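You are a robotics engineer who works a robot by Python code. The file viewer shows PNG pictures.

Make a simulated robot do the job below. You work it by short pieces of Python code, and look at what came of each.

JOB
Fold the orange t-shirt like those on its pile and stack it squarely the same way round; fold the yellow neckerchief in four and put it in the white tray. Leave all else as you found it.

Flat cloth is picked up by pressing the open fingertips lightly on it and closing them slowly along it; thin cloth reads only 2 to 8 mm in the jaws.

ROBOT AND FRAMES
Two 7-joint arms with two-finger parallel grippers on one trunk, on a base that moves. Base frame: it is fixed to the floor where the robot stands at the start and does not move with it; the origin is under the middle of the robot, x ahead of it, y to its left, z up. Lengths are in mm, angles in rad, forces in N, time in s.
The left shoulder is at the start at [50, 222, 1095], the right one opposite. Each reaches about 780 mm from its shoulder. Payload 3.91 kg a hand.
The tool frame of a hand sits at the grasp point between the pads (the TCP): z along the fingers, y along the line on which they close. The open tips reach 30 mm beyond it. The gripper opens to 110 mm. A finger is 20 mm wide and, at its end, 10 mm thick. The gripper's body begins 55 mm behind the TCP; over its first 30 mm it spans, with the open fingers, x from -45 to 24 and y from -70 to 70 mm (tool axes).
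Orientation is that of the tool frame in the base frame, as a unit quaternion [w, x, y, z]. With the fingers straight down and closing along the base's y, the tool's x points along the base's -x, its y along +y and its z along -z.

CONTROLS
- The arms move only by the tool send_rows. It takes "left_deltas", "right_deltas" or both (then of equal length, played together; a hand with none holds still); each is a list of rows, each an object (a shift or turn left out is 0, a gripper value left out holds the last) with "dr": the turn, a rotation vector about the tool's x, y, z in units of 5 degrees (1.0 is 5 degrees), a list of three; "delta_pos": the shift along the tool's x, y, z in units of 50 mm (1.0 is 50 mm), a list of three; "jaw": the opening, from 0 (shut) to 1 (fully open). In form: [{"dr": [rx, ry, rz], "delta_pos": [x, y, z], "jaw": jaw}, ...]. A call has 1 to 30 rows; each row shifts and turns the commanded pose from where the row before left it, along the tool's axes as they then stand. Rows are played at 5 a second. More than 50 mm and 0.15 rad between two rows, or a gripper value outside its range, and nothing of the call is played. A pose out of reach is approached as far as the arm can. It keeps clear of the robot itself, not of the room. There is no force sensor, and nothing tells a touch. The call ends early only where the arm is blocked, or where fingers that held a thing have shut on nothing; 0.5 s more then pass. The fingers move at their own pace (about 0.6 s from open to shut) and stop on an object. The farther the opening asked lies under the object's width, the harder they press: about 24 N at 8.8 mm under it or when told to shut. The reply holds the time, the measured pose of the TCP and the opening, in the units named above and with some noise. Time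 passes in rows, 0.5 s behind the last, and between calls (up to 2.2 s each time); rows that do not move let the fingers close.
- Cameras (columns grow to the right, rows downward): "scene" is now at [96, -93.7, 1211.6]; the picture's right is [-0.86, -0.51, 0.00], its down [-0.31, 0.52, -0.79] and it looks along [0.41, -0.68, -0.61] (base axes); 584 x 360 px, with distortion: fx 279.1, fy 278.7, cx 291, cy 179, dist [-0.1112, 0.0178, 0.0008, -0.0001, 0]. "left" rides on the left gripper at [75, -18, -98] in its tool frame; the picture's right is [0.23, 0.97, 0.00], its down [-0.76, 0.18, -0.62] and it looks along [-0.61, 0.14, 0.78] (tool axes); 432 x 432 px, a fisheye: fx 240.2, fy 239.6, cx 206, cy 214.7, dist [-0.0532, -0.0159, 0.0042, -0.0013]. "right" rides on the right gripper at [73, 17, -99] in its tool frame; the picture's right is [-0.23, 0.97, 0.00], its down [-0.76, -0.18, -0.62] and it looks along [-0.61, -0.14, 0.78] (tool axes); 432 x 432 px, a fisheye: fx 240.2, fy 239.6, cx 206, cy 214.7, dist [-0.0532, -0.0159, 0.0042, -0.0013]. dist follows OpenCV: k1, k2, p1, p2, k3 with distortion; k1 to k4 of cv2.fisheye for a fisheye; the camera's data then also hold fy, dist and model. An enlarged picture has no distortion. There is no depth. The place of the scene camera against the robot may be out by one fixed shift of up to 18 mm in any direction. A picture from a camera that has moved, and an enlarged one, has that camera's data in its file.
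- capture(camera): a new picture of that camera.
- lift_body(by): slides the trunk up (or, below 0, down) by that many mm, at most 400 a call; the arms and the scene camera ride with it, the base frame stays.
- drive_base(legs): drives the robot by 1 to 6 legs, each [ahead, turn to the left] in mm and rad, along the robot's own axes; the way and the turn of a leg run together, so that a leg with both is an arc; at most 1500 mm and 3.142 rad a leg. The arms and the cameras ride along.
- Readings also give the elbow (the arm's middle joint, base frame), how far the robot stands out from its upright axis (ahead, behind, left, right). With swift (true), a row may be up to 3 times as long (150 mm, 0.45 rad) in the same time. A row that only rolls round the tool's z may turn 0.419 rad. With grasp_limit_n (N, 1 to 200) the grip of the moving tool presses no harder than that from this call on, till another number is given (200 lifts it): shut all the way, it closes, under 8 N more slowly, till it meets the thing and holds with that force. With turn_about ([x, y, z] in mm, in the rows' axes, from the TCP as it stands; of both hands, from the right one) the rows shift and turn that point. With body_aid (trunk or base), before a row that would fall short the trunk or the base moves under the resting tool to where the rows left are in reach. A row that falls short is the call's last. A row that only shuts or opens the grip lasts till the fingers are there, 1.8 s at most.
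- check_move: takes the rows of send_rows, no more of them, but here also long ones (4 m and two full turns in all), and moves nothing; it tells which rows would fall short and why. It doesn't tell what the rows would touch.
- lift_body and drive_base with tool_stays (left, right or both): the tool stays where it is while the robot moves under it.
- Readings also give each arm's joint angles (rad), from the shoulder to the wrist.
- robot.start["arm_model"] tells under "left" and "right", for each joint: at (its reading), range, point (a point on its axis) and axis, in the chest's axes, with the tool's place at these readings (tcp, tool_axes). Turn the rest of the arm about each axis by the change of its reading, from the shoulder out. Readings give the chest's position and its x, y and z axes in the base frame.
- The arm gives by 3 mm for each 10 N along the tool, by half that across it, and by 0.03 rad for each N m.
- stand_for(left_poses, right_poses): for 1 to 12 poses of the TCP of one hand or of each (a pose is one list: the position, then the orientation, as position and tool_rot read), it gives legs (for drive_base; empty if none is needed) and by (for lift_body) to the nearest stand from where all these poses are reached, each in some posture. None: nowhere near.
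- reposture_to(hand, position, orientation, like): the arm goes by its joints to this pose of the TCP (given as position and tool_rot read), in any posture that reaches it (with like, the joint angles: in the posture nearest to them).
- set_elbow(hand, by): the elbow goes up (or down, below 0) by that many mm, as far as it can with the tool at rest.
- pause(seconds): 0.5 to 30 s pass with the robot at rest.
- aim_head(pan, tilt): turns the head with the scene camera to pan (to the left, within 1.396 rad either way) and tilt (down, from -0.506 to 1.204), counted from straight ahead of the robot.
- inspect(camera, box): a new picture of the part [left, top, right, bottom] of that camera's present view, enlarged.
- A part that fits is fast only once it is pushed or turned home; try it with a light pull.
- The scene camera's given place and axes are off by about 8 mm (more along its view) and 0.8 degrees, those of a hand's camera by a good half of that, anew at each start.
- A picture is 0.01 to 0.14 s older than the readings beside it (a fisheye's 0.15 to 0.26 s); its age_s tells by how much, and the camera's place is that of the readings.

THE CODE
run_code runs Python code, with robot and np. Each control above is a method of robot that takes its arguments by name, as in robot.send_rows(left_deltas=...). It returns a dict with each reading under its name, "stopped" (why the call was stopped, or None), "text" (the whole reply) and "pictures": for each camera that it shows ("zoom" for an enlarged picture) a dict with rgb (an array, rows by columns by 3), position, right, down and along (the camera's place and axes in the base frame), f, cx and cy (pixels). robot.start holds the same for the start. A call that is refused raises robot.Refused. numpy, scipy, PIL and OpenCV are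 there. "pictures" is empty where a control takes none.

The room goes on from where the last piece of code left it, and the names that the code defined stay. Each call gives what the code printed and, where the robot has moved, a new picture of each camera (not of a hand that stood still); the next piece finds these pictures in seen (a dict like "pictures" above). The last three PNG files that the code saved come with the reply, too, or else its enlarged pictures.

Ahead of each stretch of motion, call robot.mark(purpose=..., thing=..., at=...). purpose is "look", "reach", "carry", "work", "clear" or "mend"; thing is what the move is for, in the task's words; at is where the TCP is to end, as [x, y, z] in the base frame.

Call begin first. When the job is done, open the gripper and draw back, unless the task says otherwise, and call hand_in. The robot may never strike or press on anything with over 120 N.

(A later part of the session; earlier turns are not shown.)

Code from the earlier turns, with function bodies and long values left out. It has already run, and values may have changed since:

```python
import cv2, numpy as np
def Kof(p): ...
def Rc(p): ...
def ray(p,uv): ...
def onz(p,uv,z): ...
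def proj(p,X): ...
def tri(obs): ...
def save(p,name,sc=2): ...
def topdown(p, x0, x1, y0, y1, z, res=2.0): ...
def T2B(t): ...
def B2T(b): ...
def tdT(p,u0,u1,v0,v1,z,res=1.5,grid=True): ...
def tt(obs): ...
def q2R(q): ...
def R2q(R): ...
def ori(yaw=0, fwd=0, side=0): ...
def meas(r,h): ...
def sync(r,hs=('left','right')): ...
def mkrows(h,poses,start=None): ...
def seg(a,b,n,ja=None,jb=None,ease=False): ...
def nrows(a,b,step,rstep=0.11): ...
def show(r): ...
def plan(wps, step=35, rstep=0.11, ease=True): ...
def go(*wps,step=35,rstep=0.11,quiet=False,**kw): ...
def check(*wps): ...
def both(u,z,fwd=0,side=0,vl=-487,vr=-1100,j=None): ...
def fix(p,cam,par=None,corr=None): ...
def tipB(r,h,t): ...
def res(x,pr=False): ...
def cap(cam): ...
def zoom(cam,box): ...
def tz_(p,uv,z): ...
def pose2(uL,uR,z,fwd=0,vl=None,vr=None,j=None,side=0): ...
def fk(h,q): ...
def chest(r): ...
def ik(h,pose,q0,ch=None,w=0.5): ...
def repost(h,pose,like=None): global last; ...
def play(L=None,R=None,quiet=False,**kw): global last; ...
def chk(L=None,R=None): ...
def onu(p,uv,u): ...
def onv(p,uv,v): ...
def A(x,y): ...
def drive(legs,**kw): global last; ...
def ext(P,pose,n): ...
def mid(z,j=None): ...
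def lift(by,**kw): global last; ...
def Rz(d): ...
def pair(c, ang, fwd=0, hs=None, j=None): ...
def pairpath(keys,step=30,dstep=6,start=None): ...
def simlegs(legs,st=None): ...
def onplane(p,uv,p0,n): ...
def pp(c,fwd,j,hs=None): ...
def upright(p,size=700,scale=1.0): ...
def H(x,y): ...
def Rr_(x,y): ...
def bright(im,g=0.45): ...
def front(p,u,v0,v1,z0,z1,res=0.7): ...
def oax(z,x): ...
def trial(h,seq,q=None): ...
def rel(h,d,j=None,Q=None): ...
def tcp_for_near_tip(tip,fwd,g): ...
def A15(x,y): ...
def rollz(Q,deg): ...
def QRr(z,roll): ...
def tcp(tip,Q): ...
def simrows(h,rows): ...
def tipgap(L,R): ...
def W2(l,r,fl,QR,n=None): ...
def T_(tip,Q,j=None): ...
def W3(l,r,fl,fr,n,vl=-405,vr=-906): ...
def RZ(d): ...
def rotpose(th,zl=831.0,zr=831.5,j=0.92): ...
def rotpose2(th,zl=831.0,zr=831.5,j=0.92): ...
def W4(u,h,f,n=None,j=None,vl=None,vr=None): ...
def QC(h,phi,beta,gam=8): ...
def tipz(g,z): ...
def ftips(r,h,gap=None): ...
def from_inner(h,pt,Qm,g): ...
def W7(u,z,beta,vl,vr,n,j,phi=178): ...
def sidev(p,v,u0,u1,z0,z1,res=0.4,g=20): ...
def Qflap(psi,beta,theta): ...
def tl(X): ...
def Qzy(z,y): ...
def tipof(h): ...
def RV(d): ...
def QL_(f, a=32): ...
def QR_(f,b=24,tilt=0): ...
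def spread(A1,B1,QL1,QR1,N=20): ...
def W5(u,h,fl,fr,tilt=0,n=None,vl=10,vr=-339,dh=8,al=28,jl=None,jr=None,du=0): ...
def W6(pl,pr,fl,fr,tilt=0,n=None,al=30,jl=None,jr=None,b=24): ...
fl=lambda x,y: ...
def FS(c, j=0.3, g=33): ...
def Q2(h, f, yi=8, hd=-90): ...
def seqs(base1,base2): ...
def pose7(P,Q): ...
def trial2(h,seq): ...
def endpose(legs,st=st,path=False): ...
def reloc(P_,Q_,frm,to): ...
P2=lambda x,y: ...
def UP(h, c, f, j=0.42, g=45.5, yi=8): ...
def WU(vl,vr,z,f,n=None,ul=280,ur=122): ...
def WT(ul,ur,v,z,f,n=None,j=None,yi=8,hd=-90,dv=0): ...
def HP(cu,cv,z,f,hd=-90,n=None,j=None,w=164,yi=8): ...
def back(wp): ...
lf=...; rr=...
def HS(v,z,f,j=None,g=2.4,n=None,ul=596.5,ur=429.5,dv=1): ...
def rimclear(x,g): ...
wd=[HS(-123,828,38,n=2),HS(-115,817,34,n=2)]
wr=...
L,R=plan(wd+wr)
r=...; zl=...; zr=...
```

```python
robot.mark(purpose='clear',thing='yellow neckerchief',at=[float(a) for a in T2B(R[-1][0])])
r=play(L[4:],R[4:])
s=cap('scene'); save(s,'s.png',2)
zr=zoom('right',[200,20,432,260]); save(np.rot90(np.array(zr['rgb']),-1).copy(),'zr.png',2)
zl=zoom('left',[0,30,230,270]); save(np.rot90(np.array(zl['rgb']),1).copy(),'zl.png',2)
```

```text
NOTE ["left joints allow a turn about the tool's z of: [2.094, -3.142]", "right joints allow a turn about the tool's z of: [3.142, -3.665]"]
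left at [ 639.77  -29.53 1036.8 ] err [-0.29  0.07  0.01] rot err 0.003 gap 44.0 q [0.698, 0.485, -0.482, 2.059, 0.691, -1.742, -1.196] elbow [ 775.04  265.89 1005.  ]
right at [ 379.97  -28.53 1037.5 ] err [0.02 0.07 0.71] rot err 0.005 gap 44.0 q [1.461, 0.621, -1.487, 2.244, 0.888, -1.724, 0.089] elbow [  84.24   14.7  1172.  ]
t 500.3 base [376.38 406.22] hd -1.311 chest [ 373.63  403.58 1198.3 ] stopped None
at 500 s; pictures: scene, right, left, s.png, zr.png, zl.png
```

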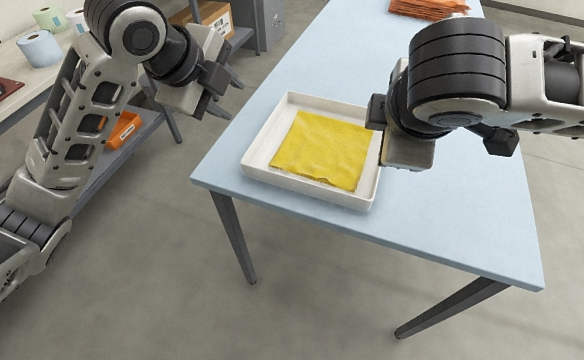

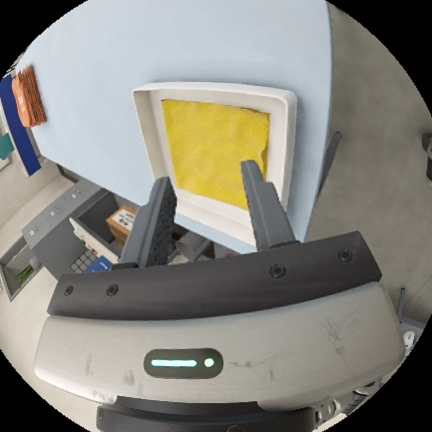

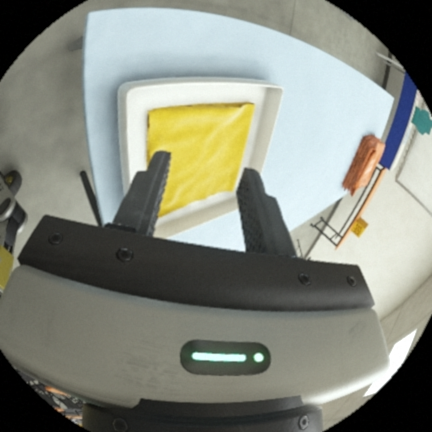

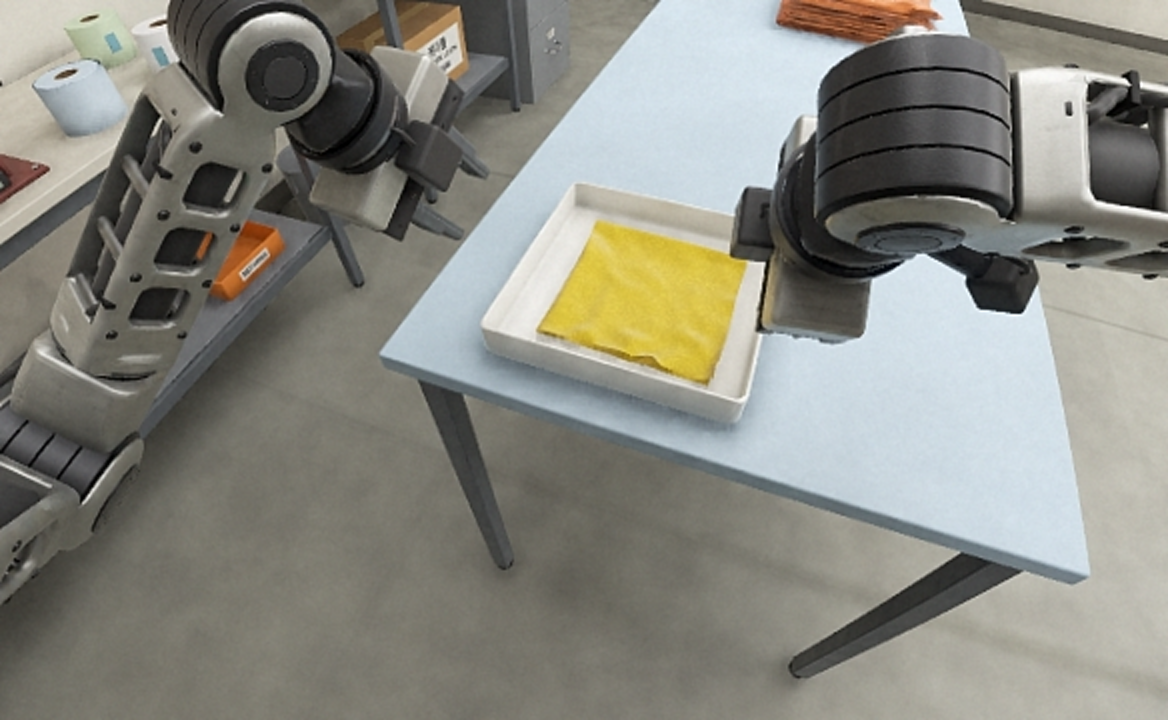

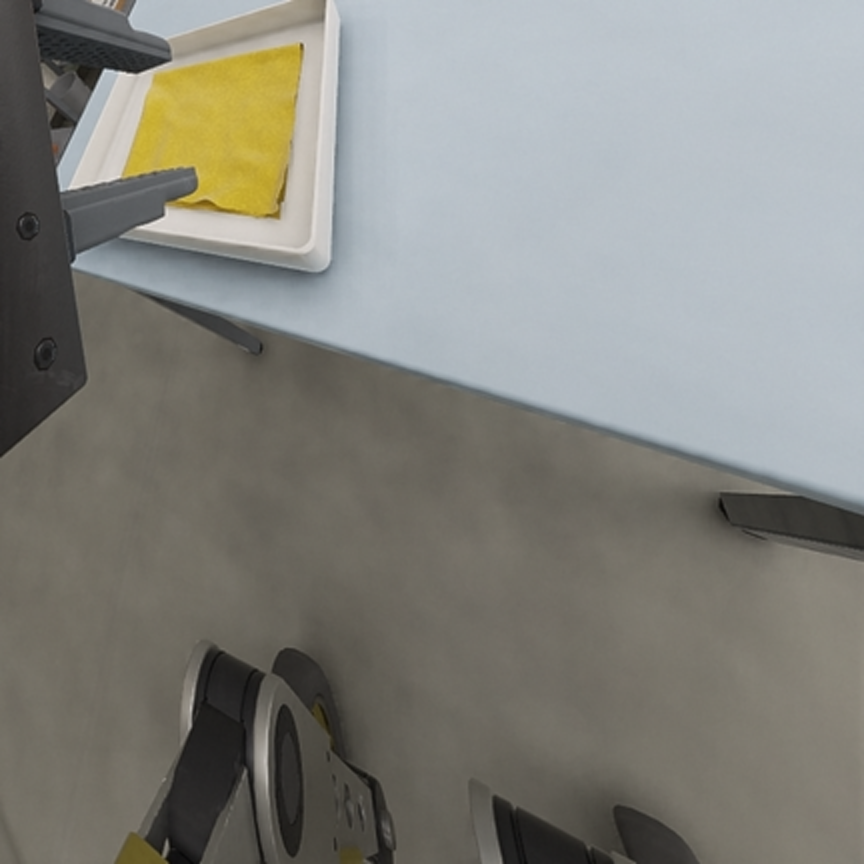

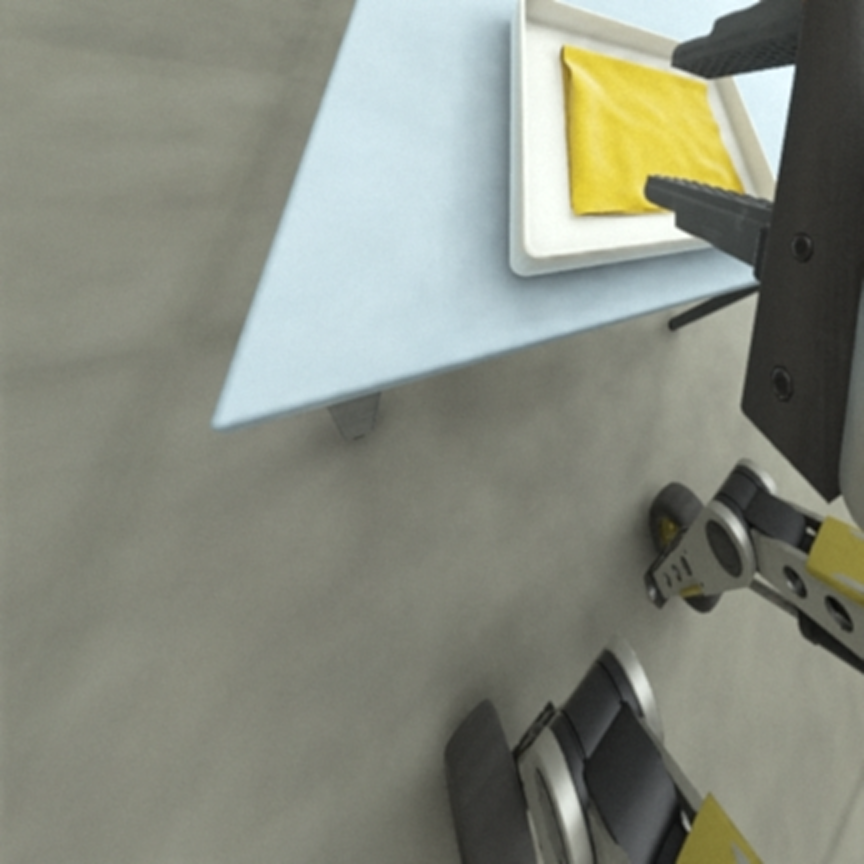

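```python
zs=zoom('scene',[255,100,385,200]); save(zs,'zs.png',2)
zr=zoom('right',[150,80,290,220]); 
im=tdT(zr,350,680,-360,-30,810,0.45); save(im,'a.png',1)
zp=zoom('right',[0,50,80,140]); save(np.rot90(np.array(zp['rgb']),-1).copy(),'zp.png',2)
```

```text
at 500 s; pictures: zs.png, a.png, zp.png
```

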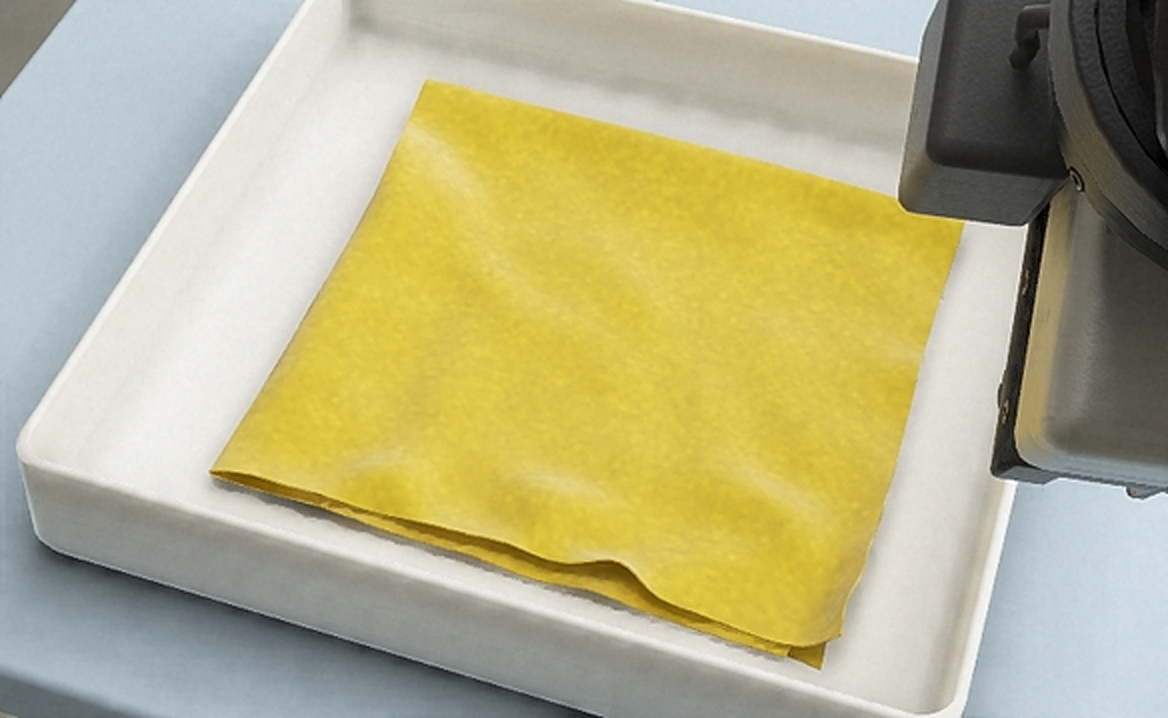

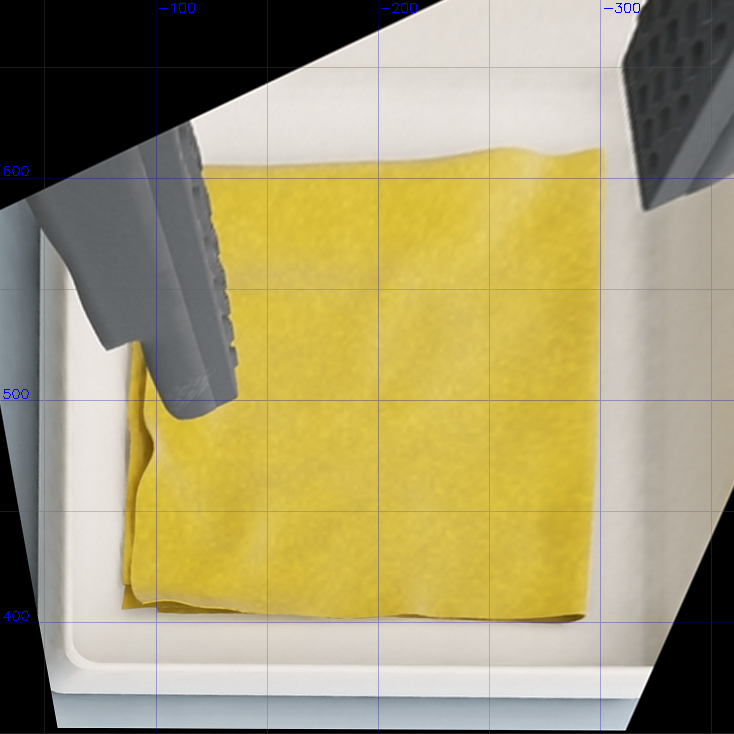

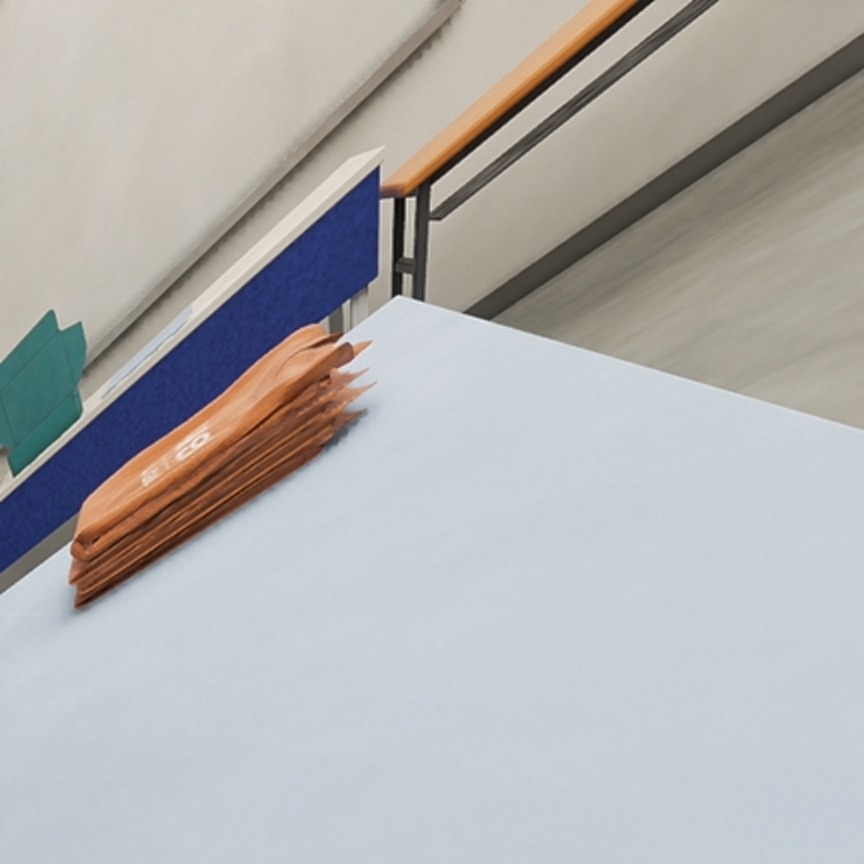

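```python
zc=zoom('right',[225,85,290,150]); save(np.rot90(np.array(zc['rgb']),-1).copy(),'zc.png',2)
zp2=zoom('left',[330,120,400,205]); save(np.rot90(np.array(zp2['rgb']),1).copy(),'zp2.png',2)
zl=zoom('left',[135,90,265,220]); save(np.rot90(np.array(zl['rgb']),1).copy(),'zl.png',2)
```

```text
at 500 s; pictures: zc.png, zp2.png, zl.png
```

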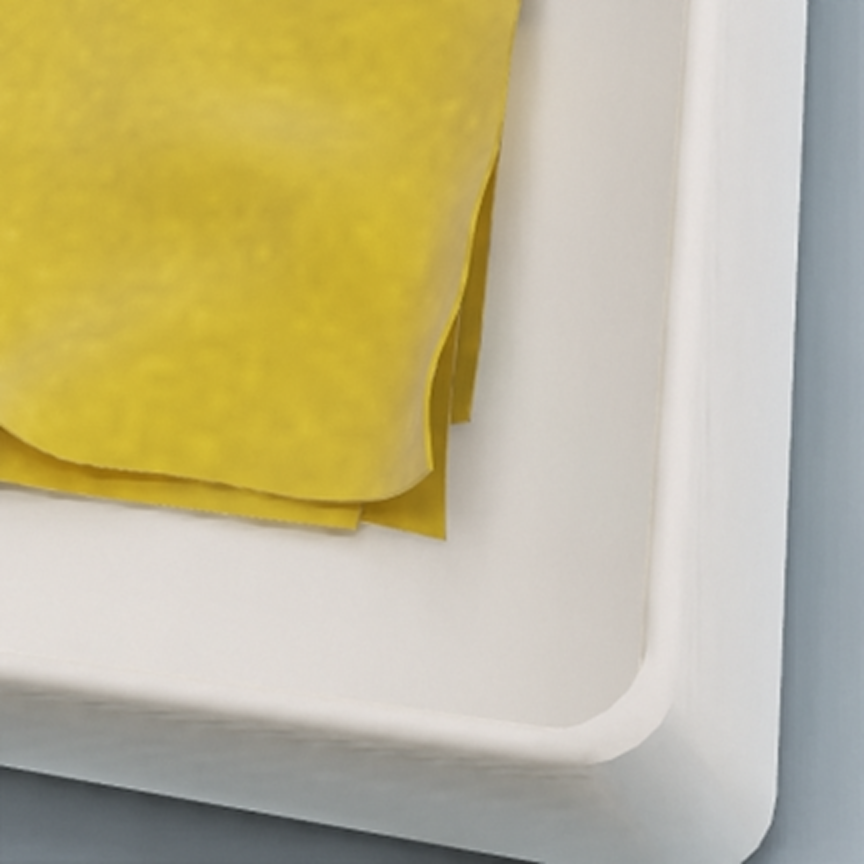

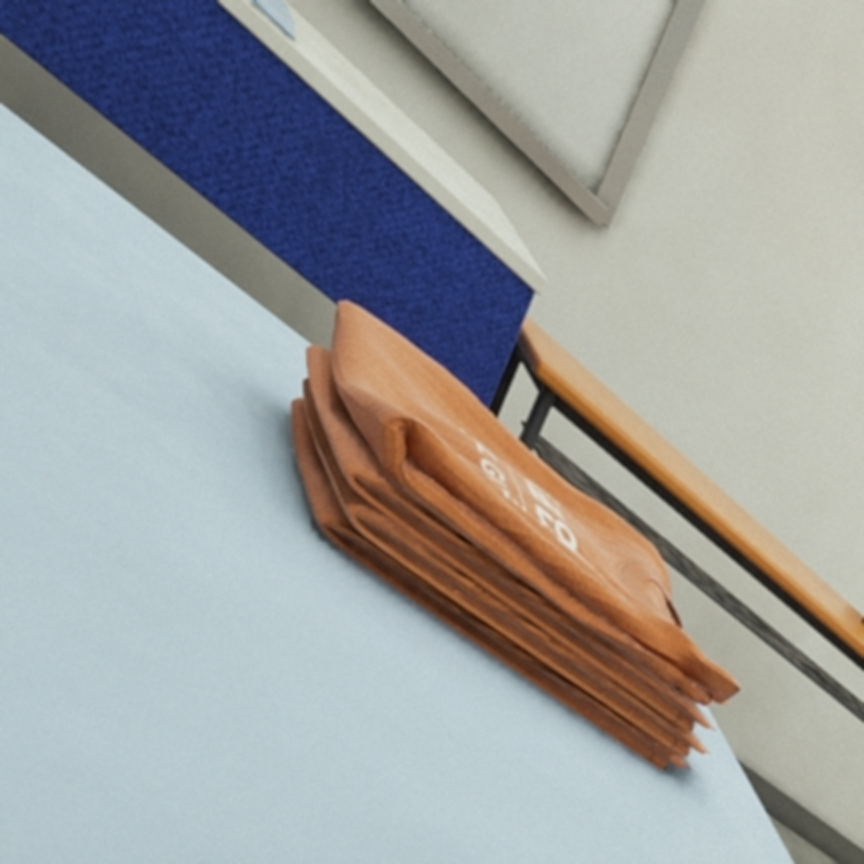

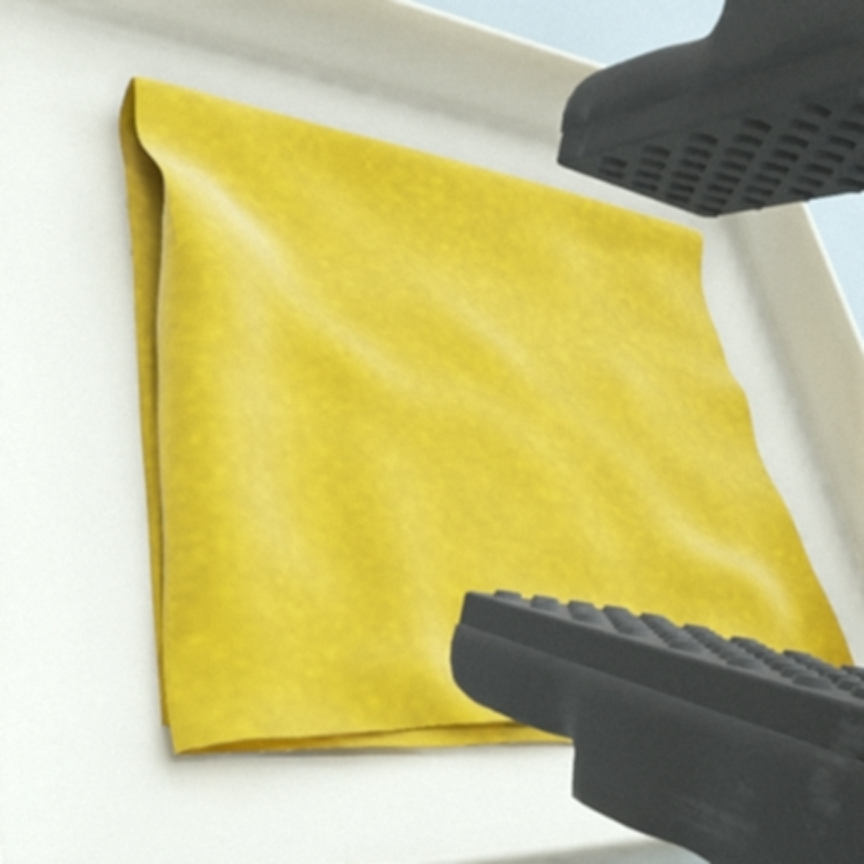

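Request:
hand_in()

```text
Handed in.
```

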